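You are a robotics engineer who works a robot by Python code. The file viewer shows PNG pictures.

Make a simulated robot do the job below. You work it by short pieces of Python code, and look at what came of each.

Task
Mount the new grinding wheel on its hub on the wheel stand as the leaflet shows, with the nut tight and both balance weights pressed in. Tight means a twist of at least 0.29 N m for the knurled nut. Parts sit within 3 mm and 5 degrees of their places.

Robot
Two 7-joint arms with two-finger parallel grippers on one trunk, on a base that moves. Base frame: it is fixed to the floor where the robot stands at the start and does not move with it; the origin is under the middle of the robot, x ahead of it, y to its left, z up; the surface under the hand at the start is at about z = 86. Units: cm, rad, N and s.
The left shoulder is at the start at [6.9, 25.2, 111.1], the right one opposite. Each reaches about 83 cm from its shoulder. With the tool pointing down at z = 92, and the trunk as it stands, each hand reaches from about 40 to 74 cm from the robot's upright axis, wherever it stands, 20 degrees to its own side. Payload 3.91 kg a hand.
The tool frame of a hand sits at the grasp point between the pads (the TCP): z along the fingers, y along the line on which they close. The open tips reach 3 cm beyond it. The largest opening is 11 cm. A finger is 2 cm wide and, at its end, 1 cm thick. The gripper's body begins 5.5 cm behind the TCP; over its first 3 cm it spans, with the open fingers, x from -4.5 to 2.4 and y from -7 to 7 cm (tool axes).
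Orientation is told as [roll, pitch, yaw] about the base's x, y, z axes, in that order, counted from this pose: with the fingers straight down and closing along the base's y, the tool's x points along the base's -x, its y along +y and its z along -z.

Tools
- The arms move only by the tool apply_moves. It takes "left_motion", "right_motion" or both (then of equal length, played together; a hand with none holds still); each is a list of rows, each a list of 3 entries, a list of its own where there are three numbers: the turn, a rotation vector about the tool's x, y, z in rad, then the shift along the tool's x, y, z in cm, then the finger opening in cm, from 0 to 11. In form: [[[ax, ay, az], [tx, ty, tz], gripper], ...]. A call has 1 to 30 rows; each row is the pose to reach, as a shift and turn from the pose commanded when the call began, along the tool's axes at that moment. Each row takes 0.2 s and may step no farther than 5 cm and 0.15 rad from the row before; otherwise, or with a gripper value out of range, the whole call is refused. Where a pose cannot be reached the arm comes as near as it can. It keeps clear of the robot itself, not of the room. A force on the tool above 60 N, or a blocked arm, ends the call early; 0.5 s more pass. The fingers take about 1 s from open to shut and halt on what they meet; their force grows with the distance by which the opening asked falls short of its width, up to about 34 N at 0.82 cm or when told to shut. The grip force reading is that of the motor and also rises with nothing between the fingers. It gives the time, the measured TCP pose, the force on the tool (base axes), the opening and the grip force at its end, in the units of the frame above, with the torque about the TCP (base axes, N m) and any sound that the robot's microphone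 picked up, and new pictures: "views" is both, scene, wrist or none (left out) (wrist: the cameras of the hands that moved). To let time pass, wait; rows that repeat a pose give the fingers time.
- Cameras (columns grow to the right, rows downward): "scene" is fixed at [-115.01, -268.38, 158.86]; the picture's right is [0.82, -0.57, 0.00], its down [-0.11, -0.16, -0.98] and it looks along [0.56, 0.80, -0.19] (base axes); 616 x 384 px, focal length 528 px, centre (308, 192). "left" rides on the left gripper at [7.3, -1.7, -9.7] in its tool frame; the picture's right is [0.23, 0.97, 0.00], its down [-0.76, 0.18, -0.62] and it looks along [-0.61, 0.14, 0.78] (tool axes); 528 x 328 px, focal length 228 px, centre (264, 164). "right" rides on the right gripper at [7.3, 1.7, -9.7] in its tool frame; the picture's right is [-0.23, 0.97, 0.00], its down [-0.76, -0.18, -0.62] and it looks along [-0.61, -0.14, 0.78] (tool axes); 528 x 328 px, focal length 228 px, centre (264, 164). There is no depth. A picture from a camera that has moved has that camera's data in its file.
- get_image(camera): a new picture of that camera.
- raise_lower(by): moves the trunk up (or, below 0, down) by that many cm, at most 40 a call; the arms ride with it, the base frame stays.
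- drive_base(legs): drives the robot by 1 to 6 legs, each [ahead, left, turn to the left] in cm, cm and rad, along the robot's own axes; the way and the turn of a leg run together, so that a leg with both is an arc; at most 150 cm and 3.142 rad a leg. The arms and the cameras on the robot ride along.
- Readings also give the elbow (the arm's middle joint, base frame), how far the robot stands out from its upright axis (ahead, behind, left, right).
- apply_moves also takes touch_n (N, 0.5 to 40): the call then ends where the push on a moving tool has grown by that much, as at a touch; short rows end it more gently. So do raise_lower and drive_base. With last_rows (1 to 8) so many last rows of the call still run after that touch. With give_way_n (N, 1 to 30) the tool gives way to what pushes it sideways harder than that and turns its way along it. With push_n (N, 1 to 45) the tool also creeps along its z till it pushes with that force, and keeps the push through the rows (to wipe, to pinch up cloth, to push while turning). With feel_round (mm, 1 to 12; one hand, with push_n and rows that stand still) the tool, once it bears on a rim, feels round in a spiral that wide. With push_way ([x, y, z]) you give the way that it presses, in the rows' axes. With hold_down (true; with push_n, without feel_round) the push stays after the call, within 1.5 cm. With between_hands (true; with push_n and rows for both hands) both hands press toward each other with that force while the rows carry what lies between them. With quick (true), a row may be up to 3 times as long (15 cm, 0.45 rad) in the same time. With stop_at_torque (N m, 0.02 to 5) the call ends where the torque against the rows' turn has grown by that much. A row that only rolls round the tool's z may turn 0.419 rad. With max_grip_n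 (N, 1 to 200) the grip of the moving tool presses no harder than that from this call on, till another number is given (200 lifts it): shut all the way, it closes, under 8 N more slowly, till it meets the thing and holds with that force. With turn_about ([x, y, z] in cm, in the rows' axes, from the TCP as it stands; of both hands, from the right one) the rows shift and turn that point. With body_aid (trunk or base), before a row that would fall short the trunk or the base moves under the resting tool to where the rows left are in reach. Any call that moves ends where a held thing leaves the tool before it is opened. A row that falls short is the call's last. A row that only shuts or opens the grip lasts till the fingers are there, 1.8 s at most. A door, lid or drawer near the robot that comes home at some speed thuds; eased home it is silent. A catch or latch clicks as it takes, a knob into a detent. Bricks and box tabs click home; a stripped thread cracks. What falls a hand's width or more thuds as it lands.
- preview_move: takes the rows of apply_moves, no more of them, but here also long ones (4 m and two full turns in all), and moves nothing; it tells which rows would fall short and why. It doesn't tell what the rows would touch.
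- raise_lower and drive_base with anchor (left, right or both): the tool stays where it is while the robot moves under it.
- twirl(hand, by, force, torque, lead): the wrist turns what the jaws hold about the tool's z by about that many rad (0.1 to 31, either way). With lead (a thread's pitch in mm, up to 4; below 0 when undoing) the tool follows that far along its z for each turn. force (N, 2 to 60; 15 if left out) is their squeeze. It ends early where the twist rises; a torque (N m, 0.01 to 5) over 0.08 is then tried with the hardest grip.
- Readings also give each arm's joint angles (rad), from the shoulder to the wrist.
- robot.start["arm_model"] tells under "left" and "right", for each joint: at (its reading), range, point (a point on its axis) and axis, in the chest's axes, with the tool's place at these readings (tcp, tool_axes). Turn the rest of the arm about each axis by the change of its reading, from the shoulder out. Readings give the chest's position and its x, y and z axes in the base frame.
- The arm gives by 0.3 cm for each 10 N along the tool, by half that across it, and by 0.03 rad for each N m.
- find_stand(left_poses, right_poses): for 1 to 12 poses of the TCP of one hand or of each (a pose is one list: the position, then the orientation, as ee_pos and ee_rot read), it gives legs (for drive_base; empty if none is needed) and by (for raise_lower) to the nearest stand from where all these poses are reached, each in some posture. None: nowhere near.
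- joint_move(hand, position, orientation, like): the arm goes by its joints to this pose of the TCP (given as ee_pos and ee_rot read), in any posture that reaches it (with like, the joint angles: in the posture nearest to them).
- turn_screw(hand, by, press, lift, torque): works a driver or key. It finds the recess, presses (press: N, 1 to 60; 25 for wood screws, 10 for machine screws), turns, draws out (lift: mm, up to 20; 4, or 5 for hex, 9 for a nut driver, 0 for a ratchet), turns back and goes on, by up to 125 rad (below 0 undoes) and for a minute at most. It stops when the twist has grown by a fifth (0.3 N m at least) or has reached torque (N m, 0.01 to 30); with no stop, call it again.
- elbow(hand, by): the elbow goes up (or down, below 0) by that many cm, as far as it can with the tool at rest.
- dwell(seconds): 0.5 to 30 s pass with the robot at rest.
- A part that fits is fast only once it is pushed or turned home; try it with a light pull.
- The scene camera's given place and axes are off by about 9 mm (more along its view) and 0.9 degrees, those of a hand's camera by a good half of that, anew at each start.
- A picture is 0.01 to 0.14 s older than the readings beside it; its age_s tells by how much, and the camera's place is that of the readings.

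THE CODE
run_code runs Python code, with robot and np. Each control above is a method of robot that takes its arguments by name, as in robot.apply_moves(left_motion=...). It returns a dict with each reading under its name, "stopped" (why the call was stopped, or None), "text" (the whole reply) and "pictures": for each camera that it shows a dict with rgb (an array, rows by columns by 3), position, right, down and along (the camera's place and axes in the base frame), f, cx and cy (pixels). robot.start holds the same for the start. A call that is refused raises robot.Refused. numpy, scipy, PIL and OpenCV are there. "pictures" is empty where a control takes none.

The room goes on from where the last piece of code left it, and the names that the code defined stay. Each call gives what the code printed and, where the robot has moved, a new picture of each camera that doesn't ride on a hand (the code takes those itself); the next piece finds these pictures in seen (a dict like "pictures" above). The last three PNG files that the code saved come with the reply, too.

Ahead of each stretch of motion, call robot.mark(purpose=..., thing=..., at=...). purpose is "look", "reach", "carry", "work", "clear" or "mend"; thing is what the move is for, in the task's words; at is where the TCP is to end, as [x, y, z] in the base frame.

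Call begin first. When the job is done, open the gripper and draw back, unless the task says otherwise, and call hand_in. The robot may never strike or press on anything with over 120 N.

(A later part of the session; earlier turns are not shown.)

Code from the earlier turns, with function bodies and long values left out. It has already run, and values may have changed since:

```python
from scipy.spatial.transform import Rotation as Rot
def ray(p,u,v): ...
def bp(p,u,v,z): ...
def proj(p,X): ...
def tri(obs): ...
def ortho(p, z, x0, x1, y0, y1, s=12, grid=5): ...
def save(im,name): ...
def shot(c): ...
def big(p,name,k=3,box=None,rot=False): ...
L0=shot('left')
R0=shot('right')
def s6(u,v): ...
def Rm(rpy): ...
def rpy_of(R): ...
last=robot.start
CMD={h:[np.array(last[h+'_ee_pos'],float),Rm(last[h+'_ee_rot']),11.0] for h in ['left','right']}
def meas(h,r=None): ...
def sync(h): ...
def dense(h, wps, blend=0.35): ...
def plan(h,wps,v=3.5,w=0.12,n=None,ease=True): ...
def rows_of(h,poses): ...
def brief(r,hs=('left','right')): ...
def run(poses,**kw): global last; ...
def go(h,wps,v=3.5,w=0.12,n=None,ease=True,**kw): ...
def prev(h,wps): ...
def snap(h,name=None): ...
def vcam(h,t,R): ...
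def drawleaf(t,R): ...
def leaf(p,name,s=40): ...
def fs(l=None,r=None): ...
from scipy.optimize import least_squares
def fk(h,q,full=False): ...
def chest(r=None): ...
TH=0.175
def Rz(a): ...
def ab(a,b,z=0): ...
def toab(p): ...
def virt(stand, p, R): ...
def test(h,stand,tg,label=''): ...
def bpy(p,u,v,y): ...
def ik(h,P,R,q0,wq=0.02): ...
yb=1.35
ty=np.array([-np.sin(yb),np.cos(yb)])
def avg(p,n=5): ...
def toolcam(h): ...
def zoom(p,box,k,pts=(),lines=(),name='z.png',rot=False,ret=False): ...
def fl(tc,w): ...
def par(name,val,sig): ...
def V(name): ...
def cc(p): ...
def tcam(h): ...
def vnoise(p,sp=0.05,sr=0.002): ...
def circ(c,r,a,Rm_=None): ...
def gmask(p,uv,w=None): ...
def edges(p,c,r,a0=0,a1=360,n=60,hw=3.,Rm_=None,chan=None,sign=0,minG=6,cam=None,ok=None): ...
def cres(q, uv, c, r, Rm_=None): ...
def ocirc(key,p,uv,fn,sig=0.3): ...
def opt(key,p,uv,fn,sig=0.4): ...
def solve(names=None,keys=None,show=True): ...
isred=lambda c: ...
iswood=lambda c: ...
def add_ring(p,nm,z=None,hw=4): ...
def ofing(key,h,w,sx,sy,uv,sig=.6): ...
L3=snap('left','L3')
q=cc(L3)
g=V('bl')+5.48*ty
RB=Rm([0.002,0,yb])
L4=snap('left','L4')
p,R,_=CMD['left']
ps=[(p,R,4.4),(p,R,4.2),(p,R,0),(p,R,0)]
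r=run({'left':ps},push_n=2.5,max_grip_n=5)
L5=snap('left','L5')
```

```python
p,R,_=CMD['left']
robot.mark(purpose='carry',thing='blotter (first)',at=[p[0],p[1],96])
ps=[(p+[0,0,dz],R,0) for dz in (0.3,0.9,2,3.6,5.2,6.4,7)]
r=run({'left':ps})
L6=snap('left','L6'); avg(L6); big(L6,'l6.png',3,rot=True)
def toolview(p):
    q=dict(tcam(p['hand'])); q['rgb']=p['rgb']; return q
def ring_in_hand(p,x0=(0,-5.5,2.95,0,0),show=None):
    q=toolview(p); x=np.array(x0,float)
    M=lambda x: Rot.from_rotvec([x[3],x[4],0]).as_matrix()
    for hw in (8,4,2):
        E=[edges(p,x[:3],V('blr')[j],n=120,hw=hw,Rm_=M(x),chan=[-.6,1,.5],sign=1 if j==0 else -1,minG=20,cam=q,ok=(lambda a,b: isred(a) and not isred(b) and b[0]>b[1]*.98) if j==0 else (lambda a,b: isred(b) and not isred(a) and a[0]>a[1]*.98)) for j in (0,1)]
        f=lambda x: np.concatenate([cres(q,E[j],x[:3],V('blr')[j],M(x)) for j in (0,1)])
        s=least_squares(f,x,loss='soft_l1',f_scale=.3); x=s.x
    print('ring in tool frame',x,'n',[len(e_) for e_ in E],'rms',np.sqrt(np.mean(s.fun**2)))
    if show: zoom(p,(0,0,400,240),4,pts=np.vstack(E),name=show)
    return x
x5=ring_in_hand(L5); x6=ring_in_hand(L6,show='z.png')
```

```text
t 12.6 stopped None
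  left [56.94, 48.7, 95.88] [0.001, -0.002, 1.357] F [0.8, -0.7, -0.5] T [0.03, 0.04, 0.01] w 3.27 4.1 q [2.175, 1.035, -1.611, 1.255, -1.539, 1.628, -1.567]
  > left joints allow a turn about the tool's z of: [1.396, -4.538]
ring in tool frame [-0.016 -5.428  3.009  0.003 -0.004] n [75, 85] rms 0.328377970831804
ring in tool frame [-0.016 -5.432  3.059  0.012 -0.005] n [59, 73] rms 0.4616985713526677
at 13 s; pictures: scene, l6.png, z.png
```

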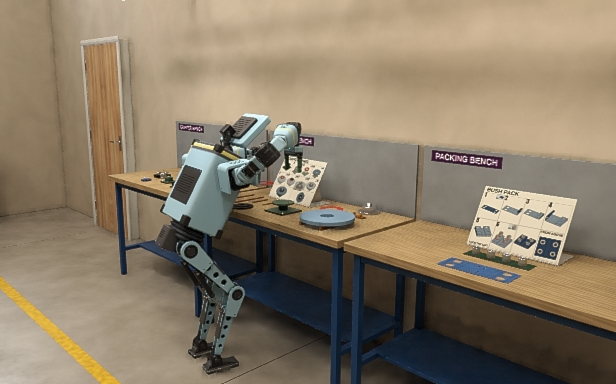

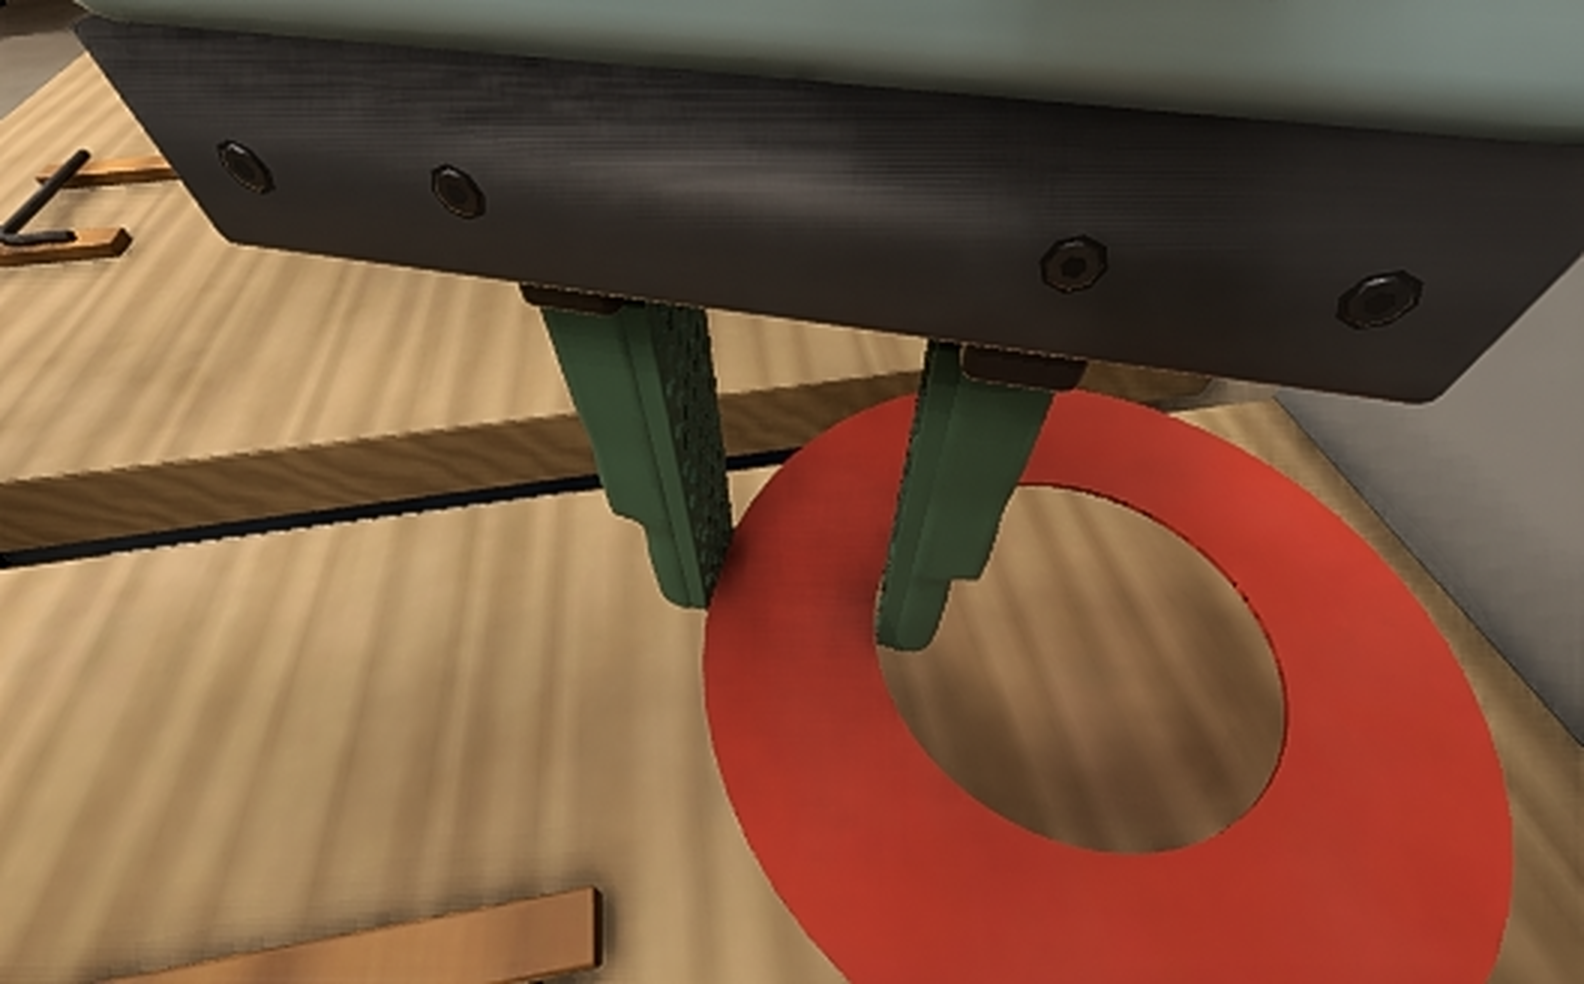

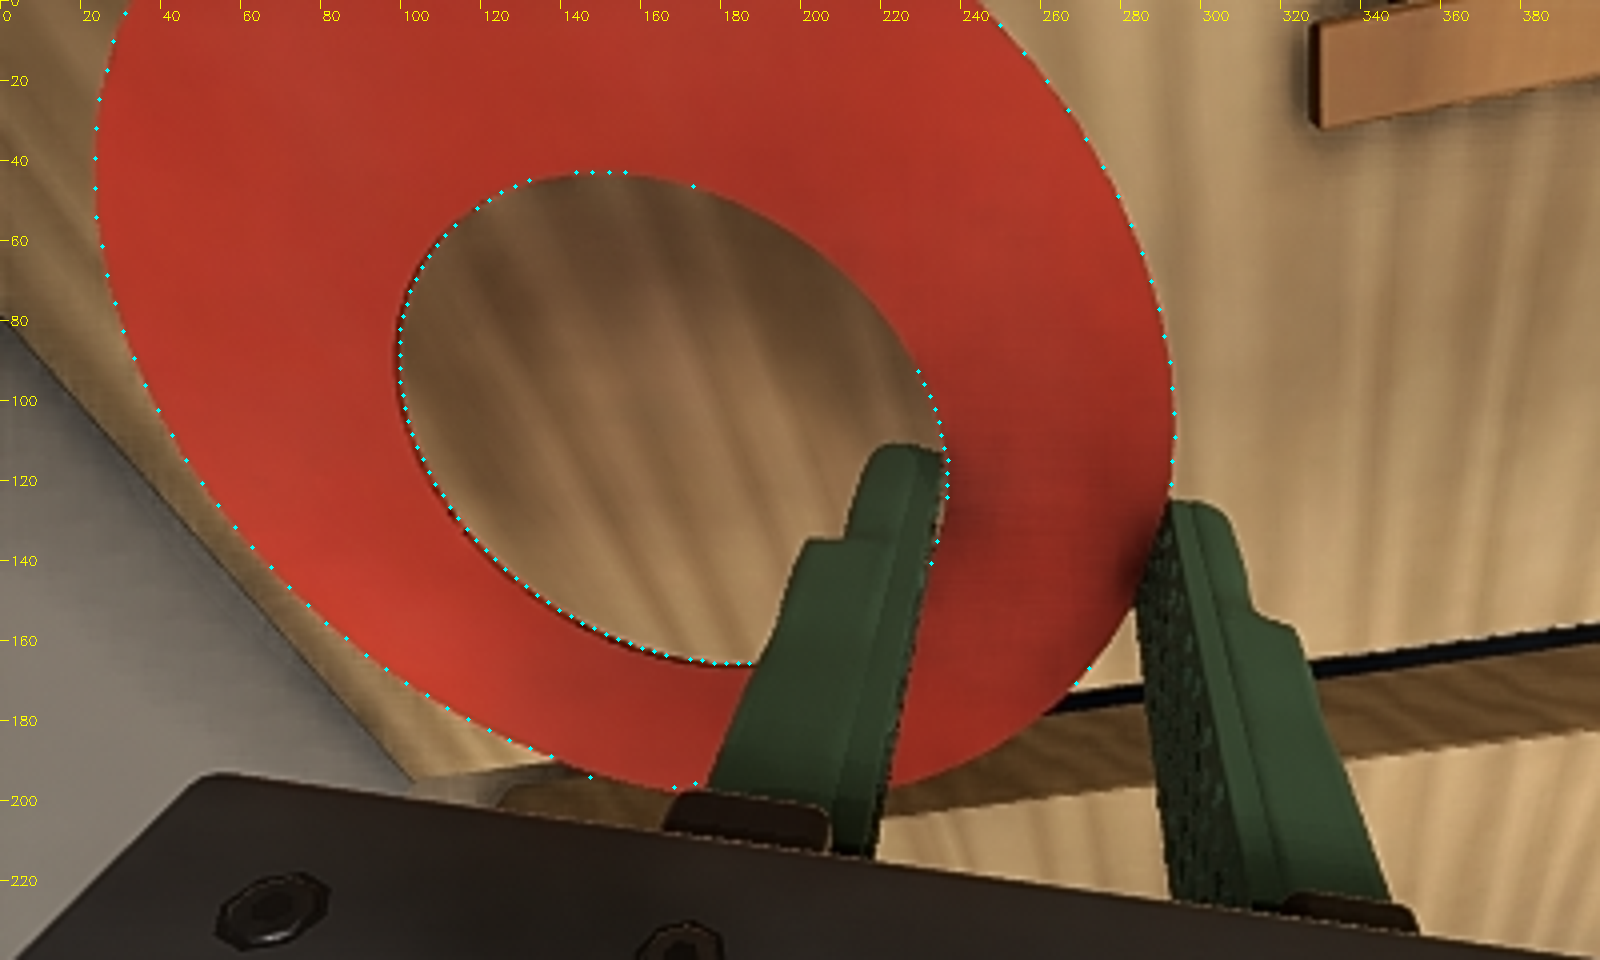

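```python
par('zt',86.0,0.04); solve(show=['cam_left','zt','bl','blr','fg','br'])
MIR=np.diag([1.,-1,1])
def tst(h,stand,tg):
    out=[]
    for p,R in tg:
        p,R=virt(stand,p,R)
        if h=='right': p=MIR@p; R=MIR@R@MIR
        out.append((p,R,0))
    r=robot.preview_move(left_motion=rows_of('left',out))
    t=r['text']; 
    return 'ok' if 'every row' in t else t.replace('left hand would fall short: ','').replace('; with body_aid the robot looks for a place from which the rows are in reach','').replace(' (1 is at the shoulder)','')[:200]
ST=np.array([44.4,-8.5,0]); WH=np.array([50.5,-45.2,0]); Z=lambda z: np.array([0,0,z])
def via(stand,h,yaw,z=110):
    s=1 if h=='left' else -1
    return (np.array([stand[0],stand[1],0])+Rz(stand[2])@np.array([48,s*25,z]),Rm([0,0,stand[2]+yaw]))
for a0,b0,dh in [(10,-36,0),(8,-38,.17),(5,-38,.3),(2,-36,.45)]:
    st=[*ab(a0,b0)[:2],TH+dh]; H=st[2]; print('STAND',a0,b0,dh,np.round(st,2))
    print('  hub   ',tst('right',st,[via(st,'right',-1),([87,-38.5,100],Rm([0,0,H-1])),([87,-38.5,90.5],Rm([0,0,H-1]))]))
    print('  hubset',tst('right',st,[via(st,'right',-1),(ST+Z(106),Rm([0,0,H-.5])),(ST+Z(96),Rm([0,0,H-.5]))]))
    print('  nutset',tst('right',st,[via(st,'right',-1),(ST+Z(110),Rm([0,0,H-1.5])),(ST+Z(101),Rm([0,0,H-1.5]))]))
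    ax=Rz(H)@np.array([0,15.5,0])
    print('  wheelR',tst('right',st,[via(st,'right',-2.5),via(st,'right',-4.2),(WH-ax+Z(100),Rm([0,0,H-4.71])),(WH-ax+Z(91),Rm([0,0,H-4.71])),(WH-ax+Z(104),Rm([0,0,H-4.71])),(ST-ax+Z(104),Rm([0,0,H-4.71])),(ST-ax+Z(95),Rm([0,0,H-4.71]))]))
    print('  wheelL',tst('left',st,[via(st,'left',2.5),via(st,'left',4.2),(WH+ax+Z(100),Rm([0,0,H+4.71])),(WH+ax+Z(91),Rm([0,0,H+4.71])),(WH+ax+Z(104),Rm([0,0,H+4.71])),(ST+ax+Z(104),Rm([0,0,H+4.71])),(ST+ax+Z(95),Rm([0,0,H+4.71]))]))
    print('  flange',tst('left',st,[via(st,'left',2.5),([29,15.4,100],Rm([0,0,H+3])),([29,15.4,90],Rm([0,0,H+3])),(ST+Z(106),Rm([0,0,H+3]))]))
```

```text
cam_left [ 0.222 -0.07   0.258  0.004 -0.002  0.01 ] +- [0.031 0.046 0.064 0.002 0.002 0.002]
zt [85.986] +- [0.038]
fg [0.116 0.978 2.982] +- [0.029 0.016 0.069]
bl [62.452 47.48 ] +- [0.048 0.062]
blr [7.232 3.831] +- [0.019 0.011]
br [ 72.602 -18.176] +- [0.158 0.086]
{'L0_bl0': 0.21, 'L0_bl1': 0.24, 'L1_bl0': 0.2, 'L1_bl1': 0.24, 'L2_bl0': 0.19, 'L2_bl1': 0.24, 'L0_br0': 0.17, 'L0_br1': 0.17, 'f1': 0.17, 'f2': 0.3, 'f3': 0.1, 'f4': 0.22, 'f5': 0.06, 'f6': 0.06, 'f7': 0.2, 'L3_bl0': 0.31, 'L3_bl1': 0.33}
STAND 10 -36 0 [ 16.12 -33.71   0.18]
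  hub    ok
  hubset row 2, 3 (row 2: the arm would meet the robot's body; short by 6.4 cm and 0.07 rad; no clear posture reaches the last pose from here; it does with the base -7.1 cm ahead and -7.1 to the left; it does 
  nutset row 2, 3 (row 2: the arm would meet the robot's body; short by 5.9 cm and 0.07 rad; no clear posture reaches the last pose from here; it does with the base -7.1 cm ahead and -7.1 to the left; it does 
  wheelR row 3, 4, 5, 6 (row 3: joint 7 at its end; short by 2.1 cm and 0.559 rad; another posture of the arm reaches the last pose)
  wheelL row 6, 7 (row 6: joint 6, 7 at its end; short by 17.6 cm and 0.0 rad; another posture of the arm reaches the last pose)
  flange row 4 (row 4: joint 4 at its end; short by 32.3 cm and 0.0 rad; another posture of the arm reaches the last pose)
STAND 8 -38 0.17 [ 14.49 -36.03   0.34]
  hub    ok
  hubset row 2, 3 (row 2: the arm would meet the robot's body; short by 1.6 cm and 0.017 rad; another posture of the arm reaches the last pose)
  nutset row 2, 3 (row 2: the arm would meet the robot's body; short by 2.0 cm and 0.017 rad; another posture of the arm reaches the last pose)
  wheelR row 3, 4, 5, 6 (row 3: joint 7 at its end; short by 2.8 cm and 0.733 rad; another posture of the arm reaches the last pose)
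  wheelL row 6, 7 (row 6: joint 6, 7 at its end; short by 17.0 cm and 0.0 rad; another posture of the arm reaches the last pose)
  flange ok
STAND 5 -38 0.3 [ 11.54 -36.55   0.48]
  hub    ok
  hubset ok
  nutset ok
  wheelR row 3, 4, 5, 6, 7 (row 3: joint 7 at its end; short by 3.8 cm and 0.873 rad; another posture of the arm reaches the last pose)
  wheelL row 6, 7 (row 6: joint 6, 7 at its end; short by 16.5 cm and 0.0 rad; another posture of the arm reaches the last pose)
  flange ok
STAND 2 -36 0.45 [  8.24 -35.1    0.62]
  hub    ok
  hubset ok
  nutset ok
  wheelR row 3, 4, 5, 6, 7 (row 3: joint 7 at its end; short by 6.1 cm and 1.082 rad; another posture of the arm reaches the last pose)
  wheelL row 3, 4, 5, 6, 7 (row 3: the arm would meet the robot's body; short by 2.5 cm and 0.279 rad; another posture of the arm reaches the last pose)
  flange ok
at 13 s; pictures: scene
```

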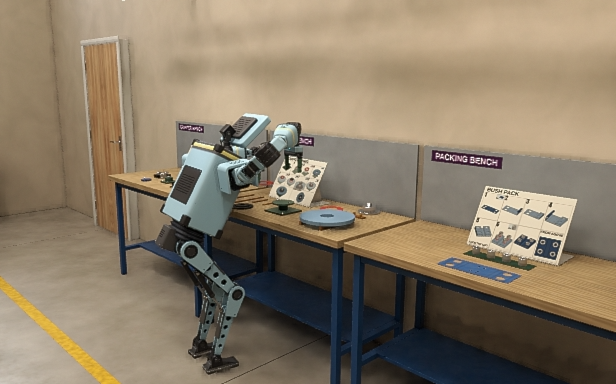

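```python
vnoise(R0)
par('wh',[50.5,-45.2],2); par('whd',[14.6,3.82,90.6,88.0],np.array([1,.02,1,1]))
isblue=lambda c: c[2]>c[0]*1.03
def az(p,c): 
    d=cc(p)['position'][:2]-np.array(c[:2]); return np.degrees(np.arctan2(d[1],d[0]))
def wheel_obs(p,hw):
    a0=az(p,V('wh'))
    top=lambda: ([*V('wh'),V('whd')[2]],V('whd')[0]); bot=lambda: ([*V('wh'),V('whd')[3]],V('whd')[0])
    itop=lambda: ([*V('wh'),V('whd')[2]],V('whd')[1]); ibot=lambda: ([*V('wh'),V('whd')[3]],V('whd')[1])
    E=[edges(p,*top(),n=120,hw=hw,chan=[0,0,1],sign=-1,minG=12,ok=lambda a,b: isblue(a) and a[2]>140),
       edges(p,*bot(),a0-55,a0+55,n=40,hw=hw,chan=[1,0,-1],sign=1,minG=12,ok=lambda a,b: isblue(a) and not isblue(b)),
       edges(p,*itop(),n=40,hw=hw,chan=[0,0,1],sign=1,minG=12),
       edges(p,*ibot(),a0+120,a0+240,n=16,hw=hw,chan=[1,0,-1],sign=-1,minG=12)]
    for k,(uv,fn) in enumerate(zip(E,(top,bot,itop,ibot))): ocirc(f"{p['name']}_wh{k}",p,uv,fn,.4)
    return E
q=cc(L0)
zoom(L0,(0,0,130,170),7,lines=[proj(q,circ([50.5,-45.2,z],14.6,np.linspace(0,6.29,200))) for z in (90.6,88)],name='a.png')
q=cc(R0)
zoom(R0,(160,50,340,210),7,lines=[proj(q,circ([50.5,-45.2,z],r_,np.linspace(0,6.29,200))) for z in (90.6,88) for r_ in (14.6,3.82)],name='b.png')
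def wp(c,psi,z,tau=.35,rr=15.6):
    u=np.array([np.cos(psi),np.sin(psi),0]); c=np.array([c[0],c[1],z])
    return (c+u*rr,Rm([0,tau,psi])),(c-u*rr,Rm([0,tau,psi-np.pi]))
for a0,b0,dh in [(6,-38,.22),(5,-38,.3),(4,-40,.3),(3,-38,.35)]:
    st=[*ab(a0,b0)[:2],TH+dh]; H=st[2]; print('STAND',a0,b0,dh,np.round(st,2))
    print('  hub   ',tst('right',st,[via(st,'right',-1),([87,-38.5,100],Rm([0,0,H-1])),([87,-38.5,90.5],Rm([0,0,H-1]))]))
    print('  hubset',tst('right',st,[via(st,'right',-1),(ST+Z(106),Rm([0,0,H-.5])),(ST+Z(96),Rm([0,0,H-.5]))]))
    for d1,d2 in [(-.6,0),(-.6,-.3),(-.3,0)]:
        W=[wp(WH,H+1.57+d1,100),wp(WH,H+1.57+d1,89.7),wp(WH,H+1.57+d1,102),wp(ST,H+1.57+d2,102),wp(ST,H+1.57+d2,95)]
        print('  wheelL',d1,d2,tst('left',st,[via(st,'left',1.3)]+[w_[0] for w_ in W]))
        print('  wheelR',d1,d2,tst('right',st,[via(st,'right',-1.3)]+[w_[1] for w_ in W]))
```

```text
STAND 6 -38 0.22 [ 12.52 -36.37   0.4 ]
  hub    ok
  hubset ok
  wheelL -0.6 0 ok
  wheelR -0.6 0 row 2, 3, 4, 5 (row 2: joint 4 at its end; short by 8.2 cm and 0.262 rad; another posture of the arm reaches the last pose)
  wheelL -0.6 -0.3 ok
  wheelR -0.6 -0.3 row 2, 3, 4, 5, 6 (row 2: joint 4 at its end; short by 8.2 cm and 0.262 rad; another posture of the arm reaches the last pose)
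  wheelL -0.3 0 ok
  wheelR -0.3 0 ok
STAND 5 -38 0.3 [ 11.54 -36.55   0.48]
  hub    ok
  hubset ok
  wheelL -0.6 0 ok
  wheelR -0.6 0 row 2, 3, 4, 5 (row 2: joint 4 at its end; short by 7.9 cm and 0.244 rad; another posture of the arm reaches the last pose)
  wheelL -0.6 -0.3 ok
  wheelR -0.6 -0.3 row 2, 3, 4, 5, 6 (row 2: joint 4 at its end; short by 7.9 cm and 0.244 rad; another posture of the arm reaches the last pose)
  wheelL -0.3 0 ok
  wheelR -0.3 0 ok
STAND 4 -40 0.3 [ 10.9  -38.69   0.48]
  hub    ok
  hubset ok
  wheelL -0.6 0 ok
  wheelR -0.6 0 row 2, 3, 4, 5 (row 2: joint 4 at its end; short by 7.0 cm and 0.227 rad; another posture of the arm reaches the last pose)
  wheelL -0.6 -0.3 ok
  wheelR -0.6 -0.3 row 2, 3, 4, 5, 6 (row 2: joint 4 at its end; short by 7.0 cm and 0.227 rad; another posture of the arm reaches the last pose)
  wheelL -0.3 0 ok
  wheelR -0.3 0 ok
STAND 3 -38 0.35 [  9.57 -36.9    0.52]
  hub    ok
  hubset ok
  wheelL -0.6 0 ok
  wheelR -0.6 0 row 2, 3, 4, 5 (row 2: joint 4 at its end; short by 4.5 cm and 0.14 rad; another posture of the arm reaches the last pose)
  wheelL -0.6 -0.3 ok
  wheelR -0.6 -0.3 row 2, 3, 4, 5, 6 (row 2: joint 4 at its end; short by 4.5 cm and 0.14 rad; another posture of the arm reaches the last pose)
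  wheelL -0.3 0 ok
  wheelR -0.3 0 ok
at 13 s; pictures: scene, a.png, b.png
```

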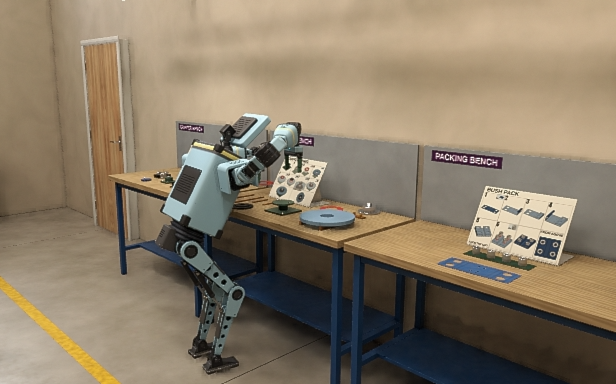

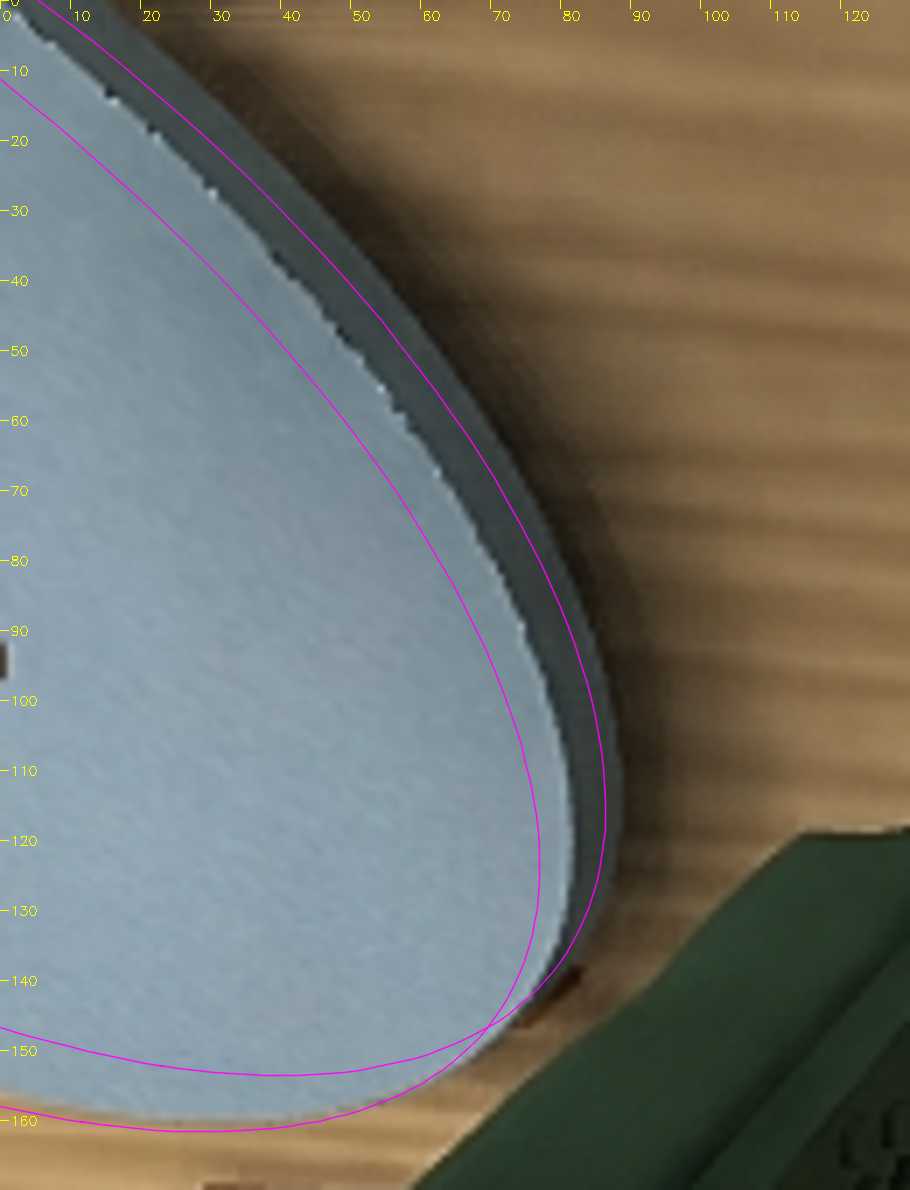

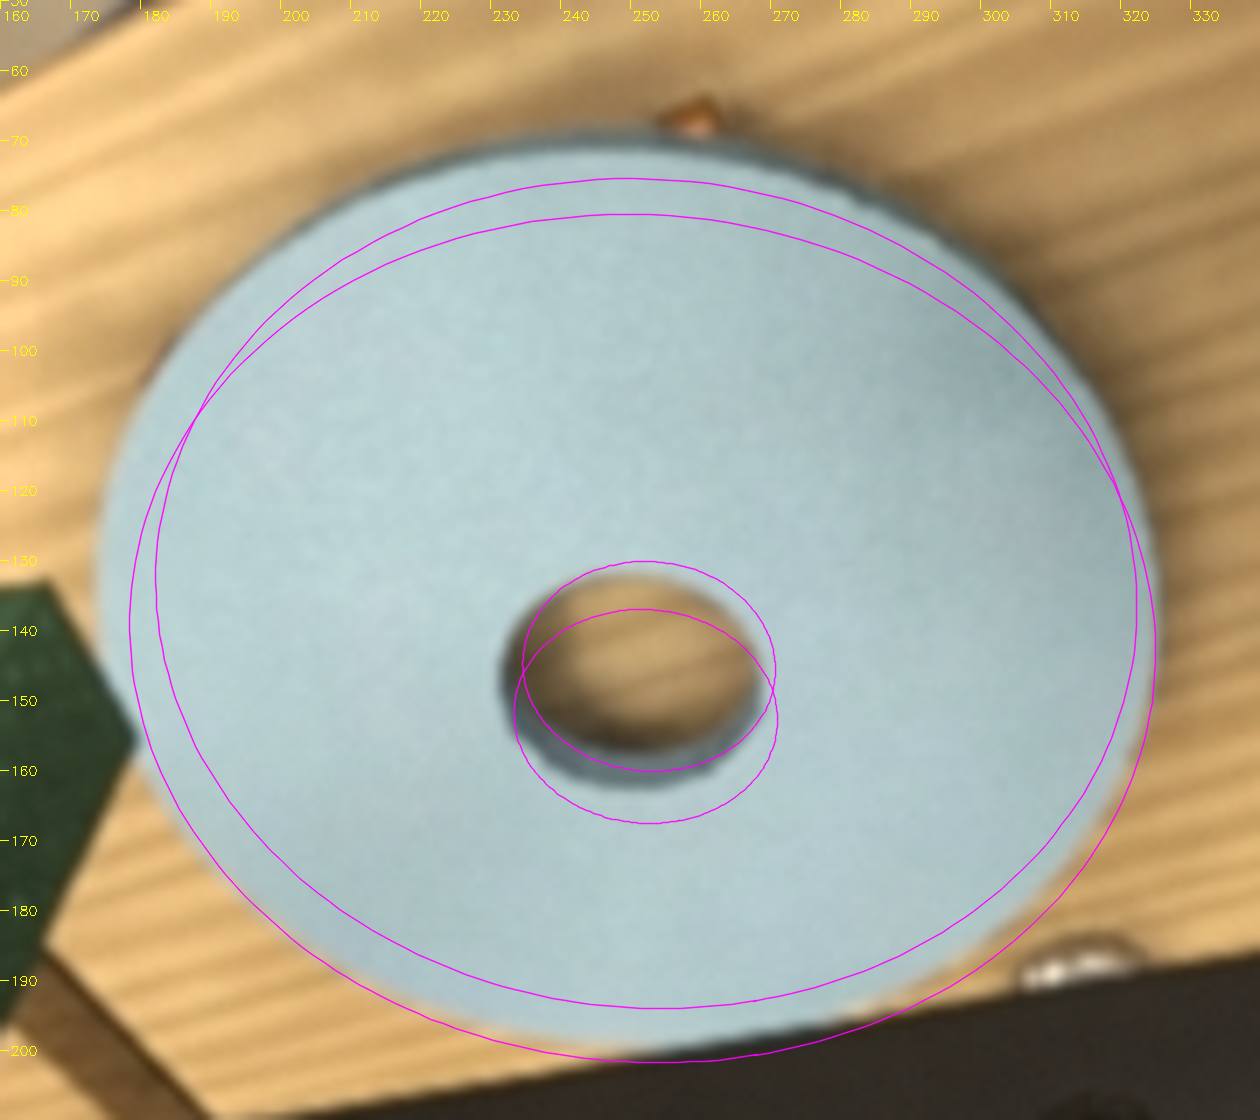

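```python
robot.mark(purpose='carry',thing='blotter (first)',at=[44,32,108])
go('left',[([53,44,102],Rm([0,0,1.35]),0),([44,32,108],Rm([0,0,1.3]),0)],v=3.5)
L7=snap('left','L7'); x7=ring_in_hand(L7)
STA=[10.9,-38.7,0.475]
def arc_leg(tg):
    x0,y0,h0=last['robot x, y, heading']; th=tg[2]-h0
    d=Rz(-h0-th/2)@np.array([tg[0]-x0,tg[1]-y0,0]); k=(th/2)/np.sin(th/2) if abs(th)>1e-4 else 1
    return [float(d[0]*k),float(d[1]*k),float(th)]
leg=arc_leg(STA); print(leg)
if abs(x7[3])<0.05:
    robot.mark(purpose='reach',thing='hub',at=[56.7,-58.1,118.5])
    last=robot.drive_base(legs=[leg]); brief(last); print(last['robot x, y, heading'],last['chest position'],last['chest axes'])
    sync('left'); sync('right')
    L8=snap('left','L8'); R1=snap('right','R1'); avg(L8); avg(R1); ring_in_hand(L8)
    big(L8,'l.png',3,rot=True); big(R1,'r.png',3,rot=True)
```

```text
t 14.8 stopped None
  left [43.69, 31.99, 107.89] [-0.005, 0.004, 1.299] F [0.4, 0.2, 0.0] T [-0.01, -0.03, 0.0] w 3.27 4.4 q [2.393, 1.096, -1.466, 1.963, -1.279, 1.861, -0.925]
  > left joints allow a turn about the tool's z of: [2.094, -4.014]
ring in tool frame [ 0.035 -5.433  2.904  0.002 -0.005] n [74, 90] rms 0.3878598418930795
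[1.3060635801716503, -40.85741668221731, 0.474]
t 19.0 stopped None
  left [34.97, 9.62, 107.99] [-0.006, 0.004, 1.772] F [-0.4, 0.5, 0.0] T [-0.02, -0.02, 0.03] w 3.27 4.4 q [2.391, 1.098, -1.466, 1.962, -1.279, 1.861, -0.927]
  right [56.42, -58.48, 118.48] [0.0, -0.002, 0.478] F [0.1, -0.4, 0.1] T [0.03, 0.01, 0.0] w 10.99 0.1 q [0.642, 2.035, 0.468, 2.044, -0.855, 1.838, -2.487]
[10.92, -38.83, 0.472] [15.18, -36.49, 112.18] [[0.779, 0.4004, -0.4825], [-0.4573, 0.8893, -0.0004], [0.4289, 0.221, 0.8759]]
ring in tool frame [ 0.042 -5.408  2.88   0.002 -0.002] n [66, 97] rms 0.5341599222714424
at 19 s; pictures: scene, l.png, r.png
```

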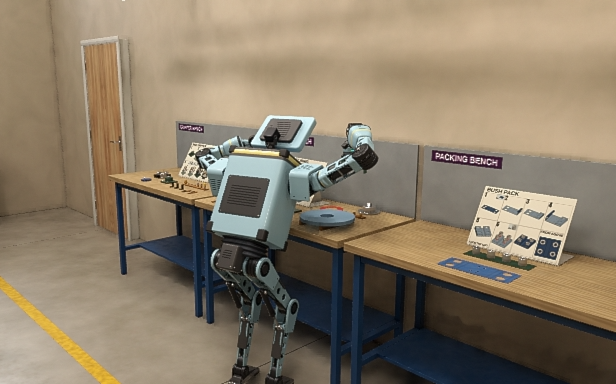

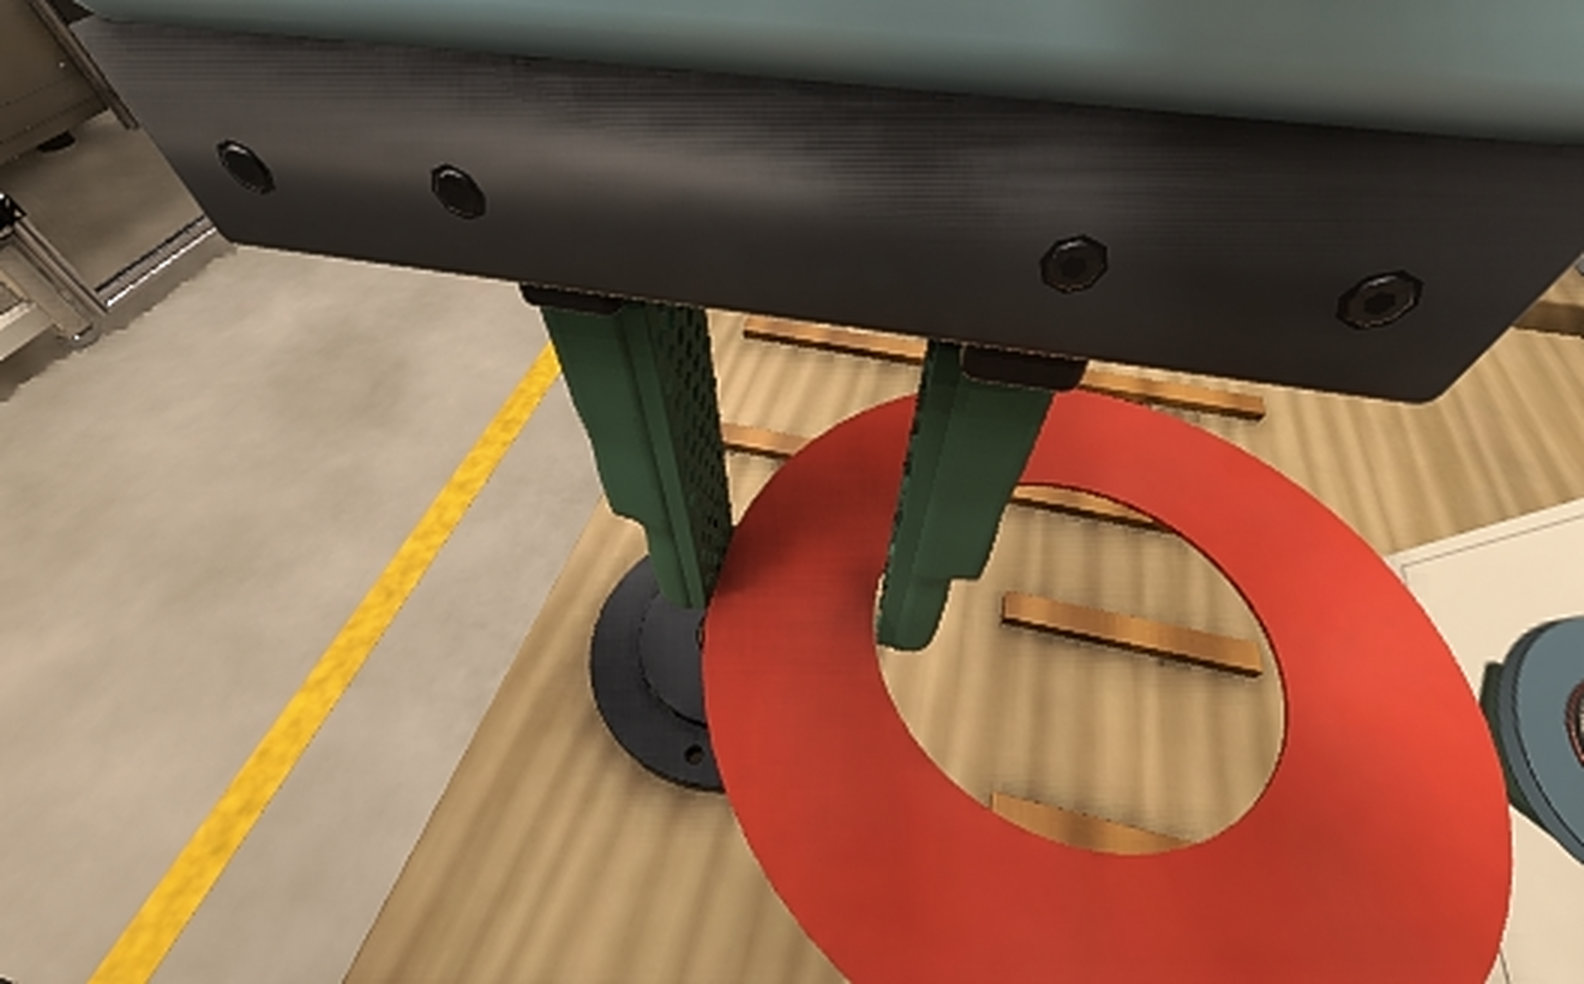

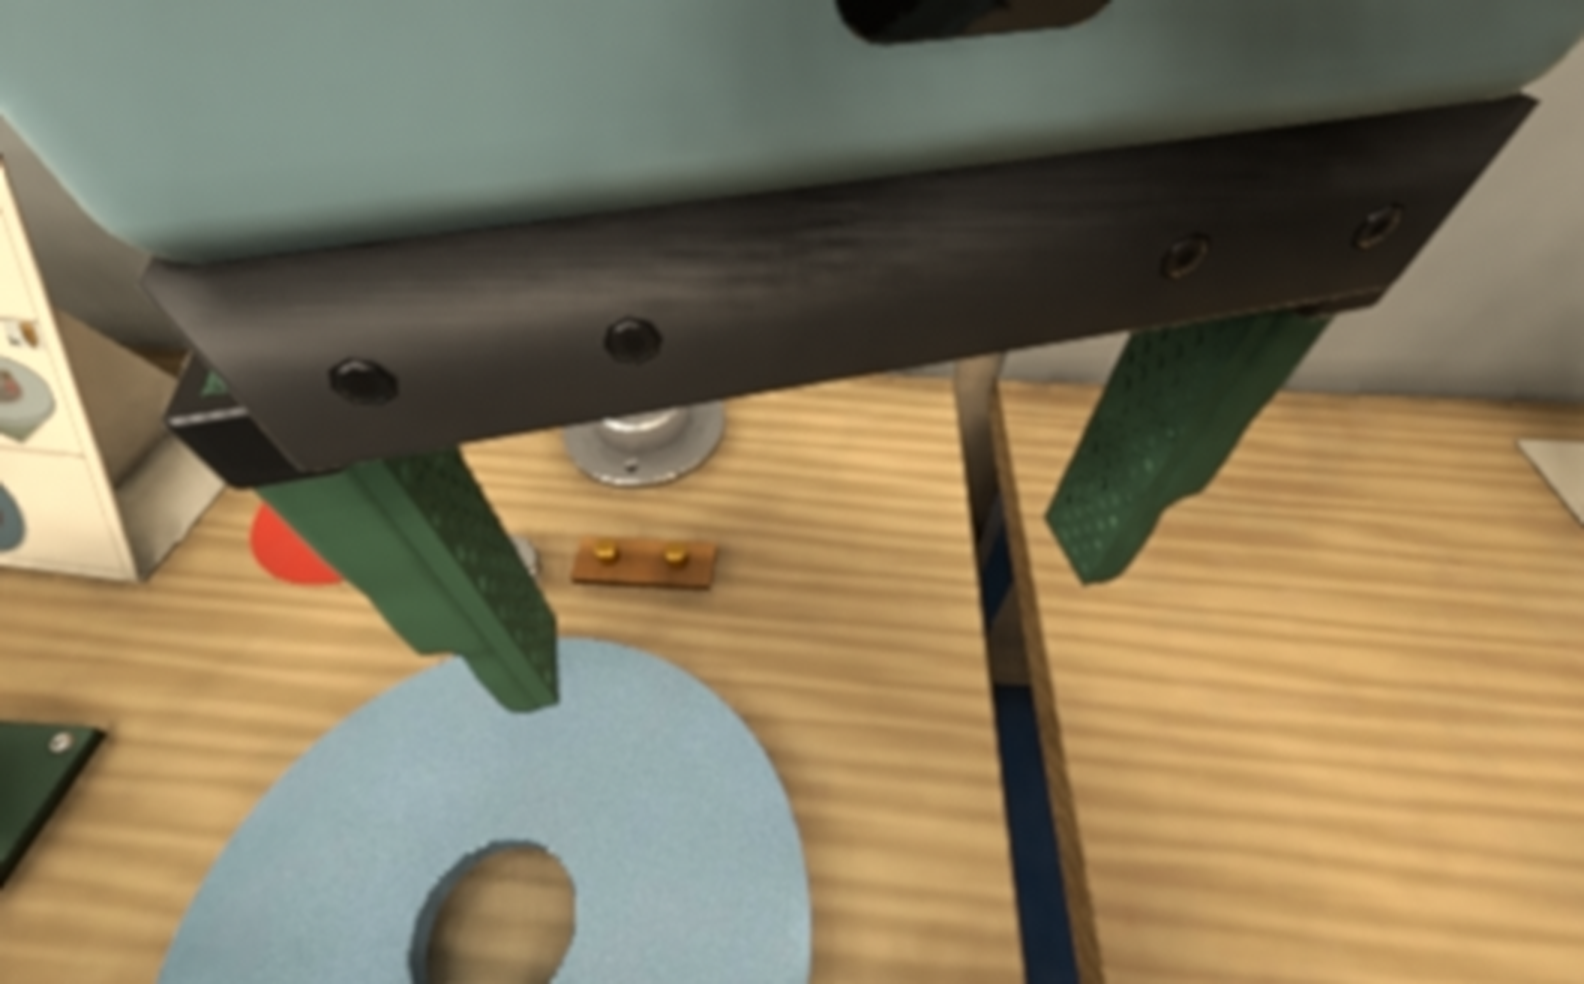

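```python
vnoise(R1); vnoise(L8)
tc=tcam('right')
a=zoom(R0,(140,115,200,175),12,lines=fl(tc,11.23),ret=True); b=zoom(R0,(325,75,385,135),12,lines=fl(tc,11.23),ret=True)
save(np.hstack([a,b]),'a.png')
zoom(R1,(270,120,370,205),14,name='b.png')
a=zoom(R0,(380,0,528,130),6,ret=True); b=zoom(L0,(155,20,285,150),6,ret=True)
save(np.hstack([a,b]),'c.png')
```

```text
at 19 s; pictures: a.png, b.png, c.png
```

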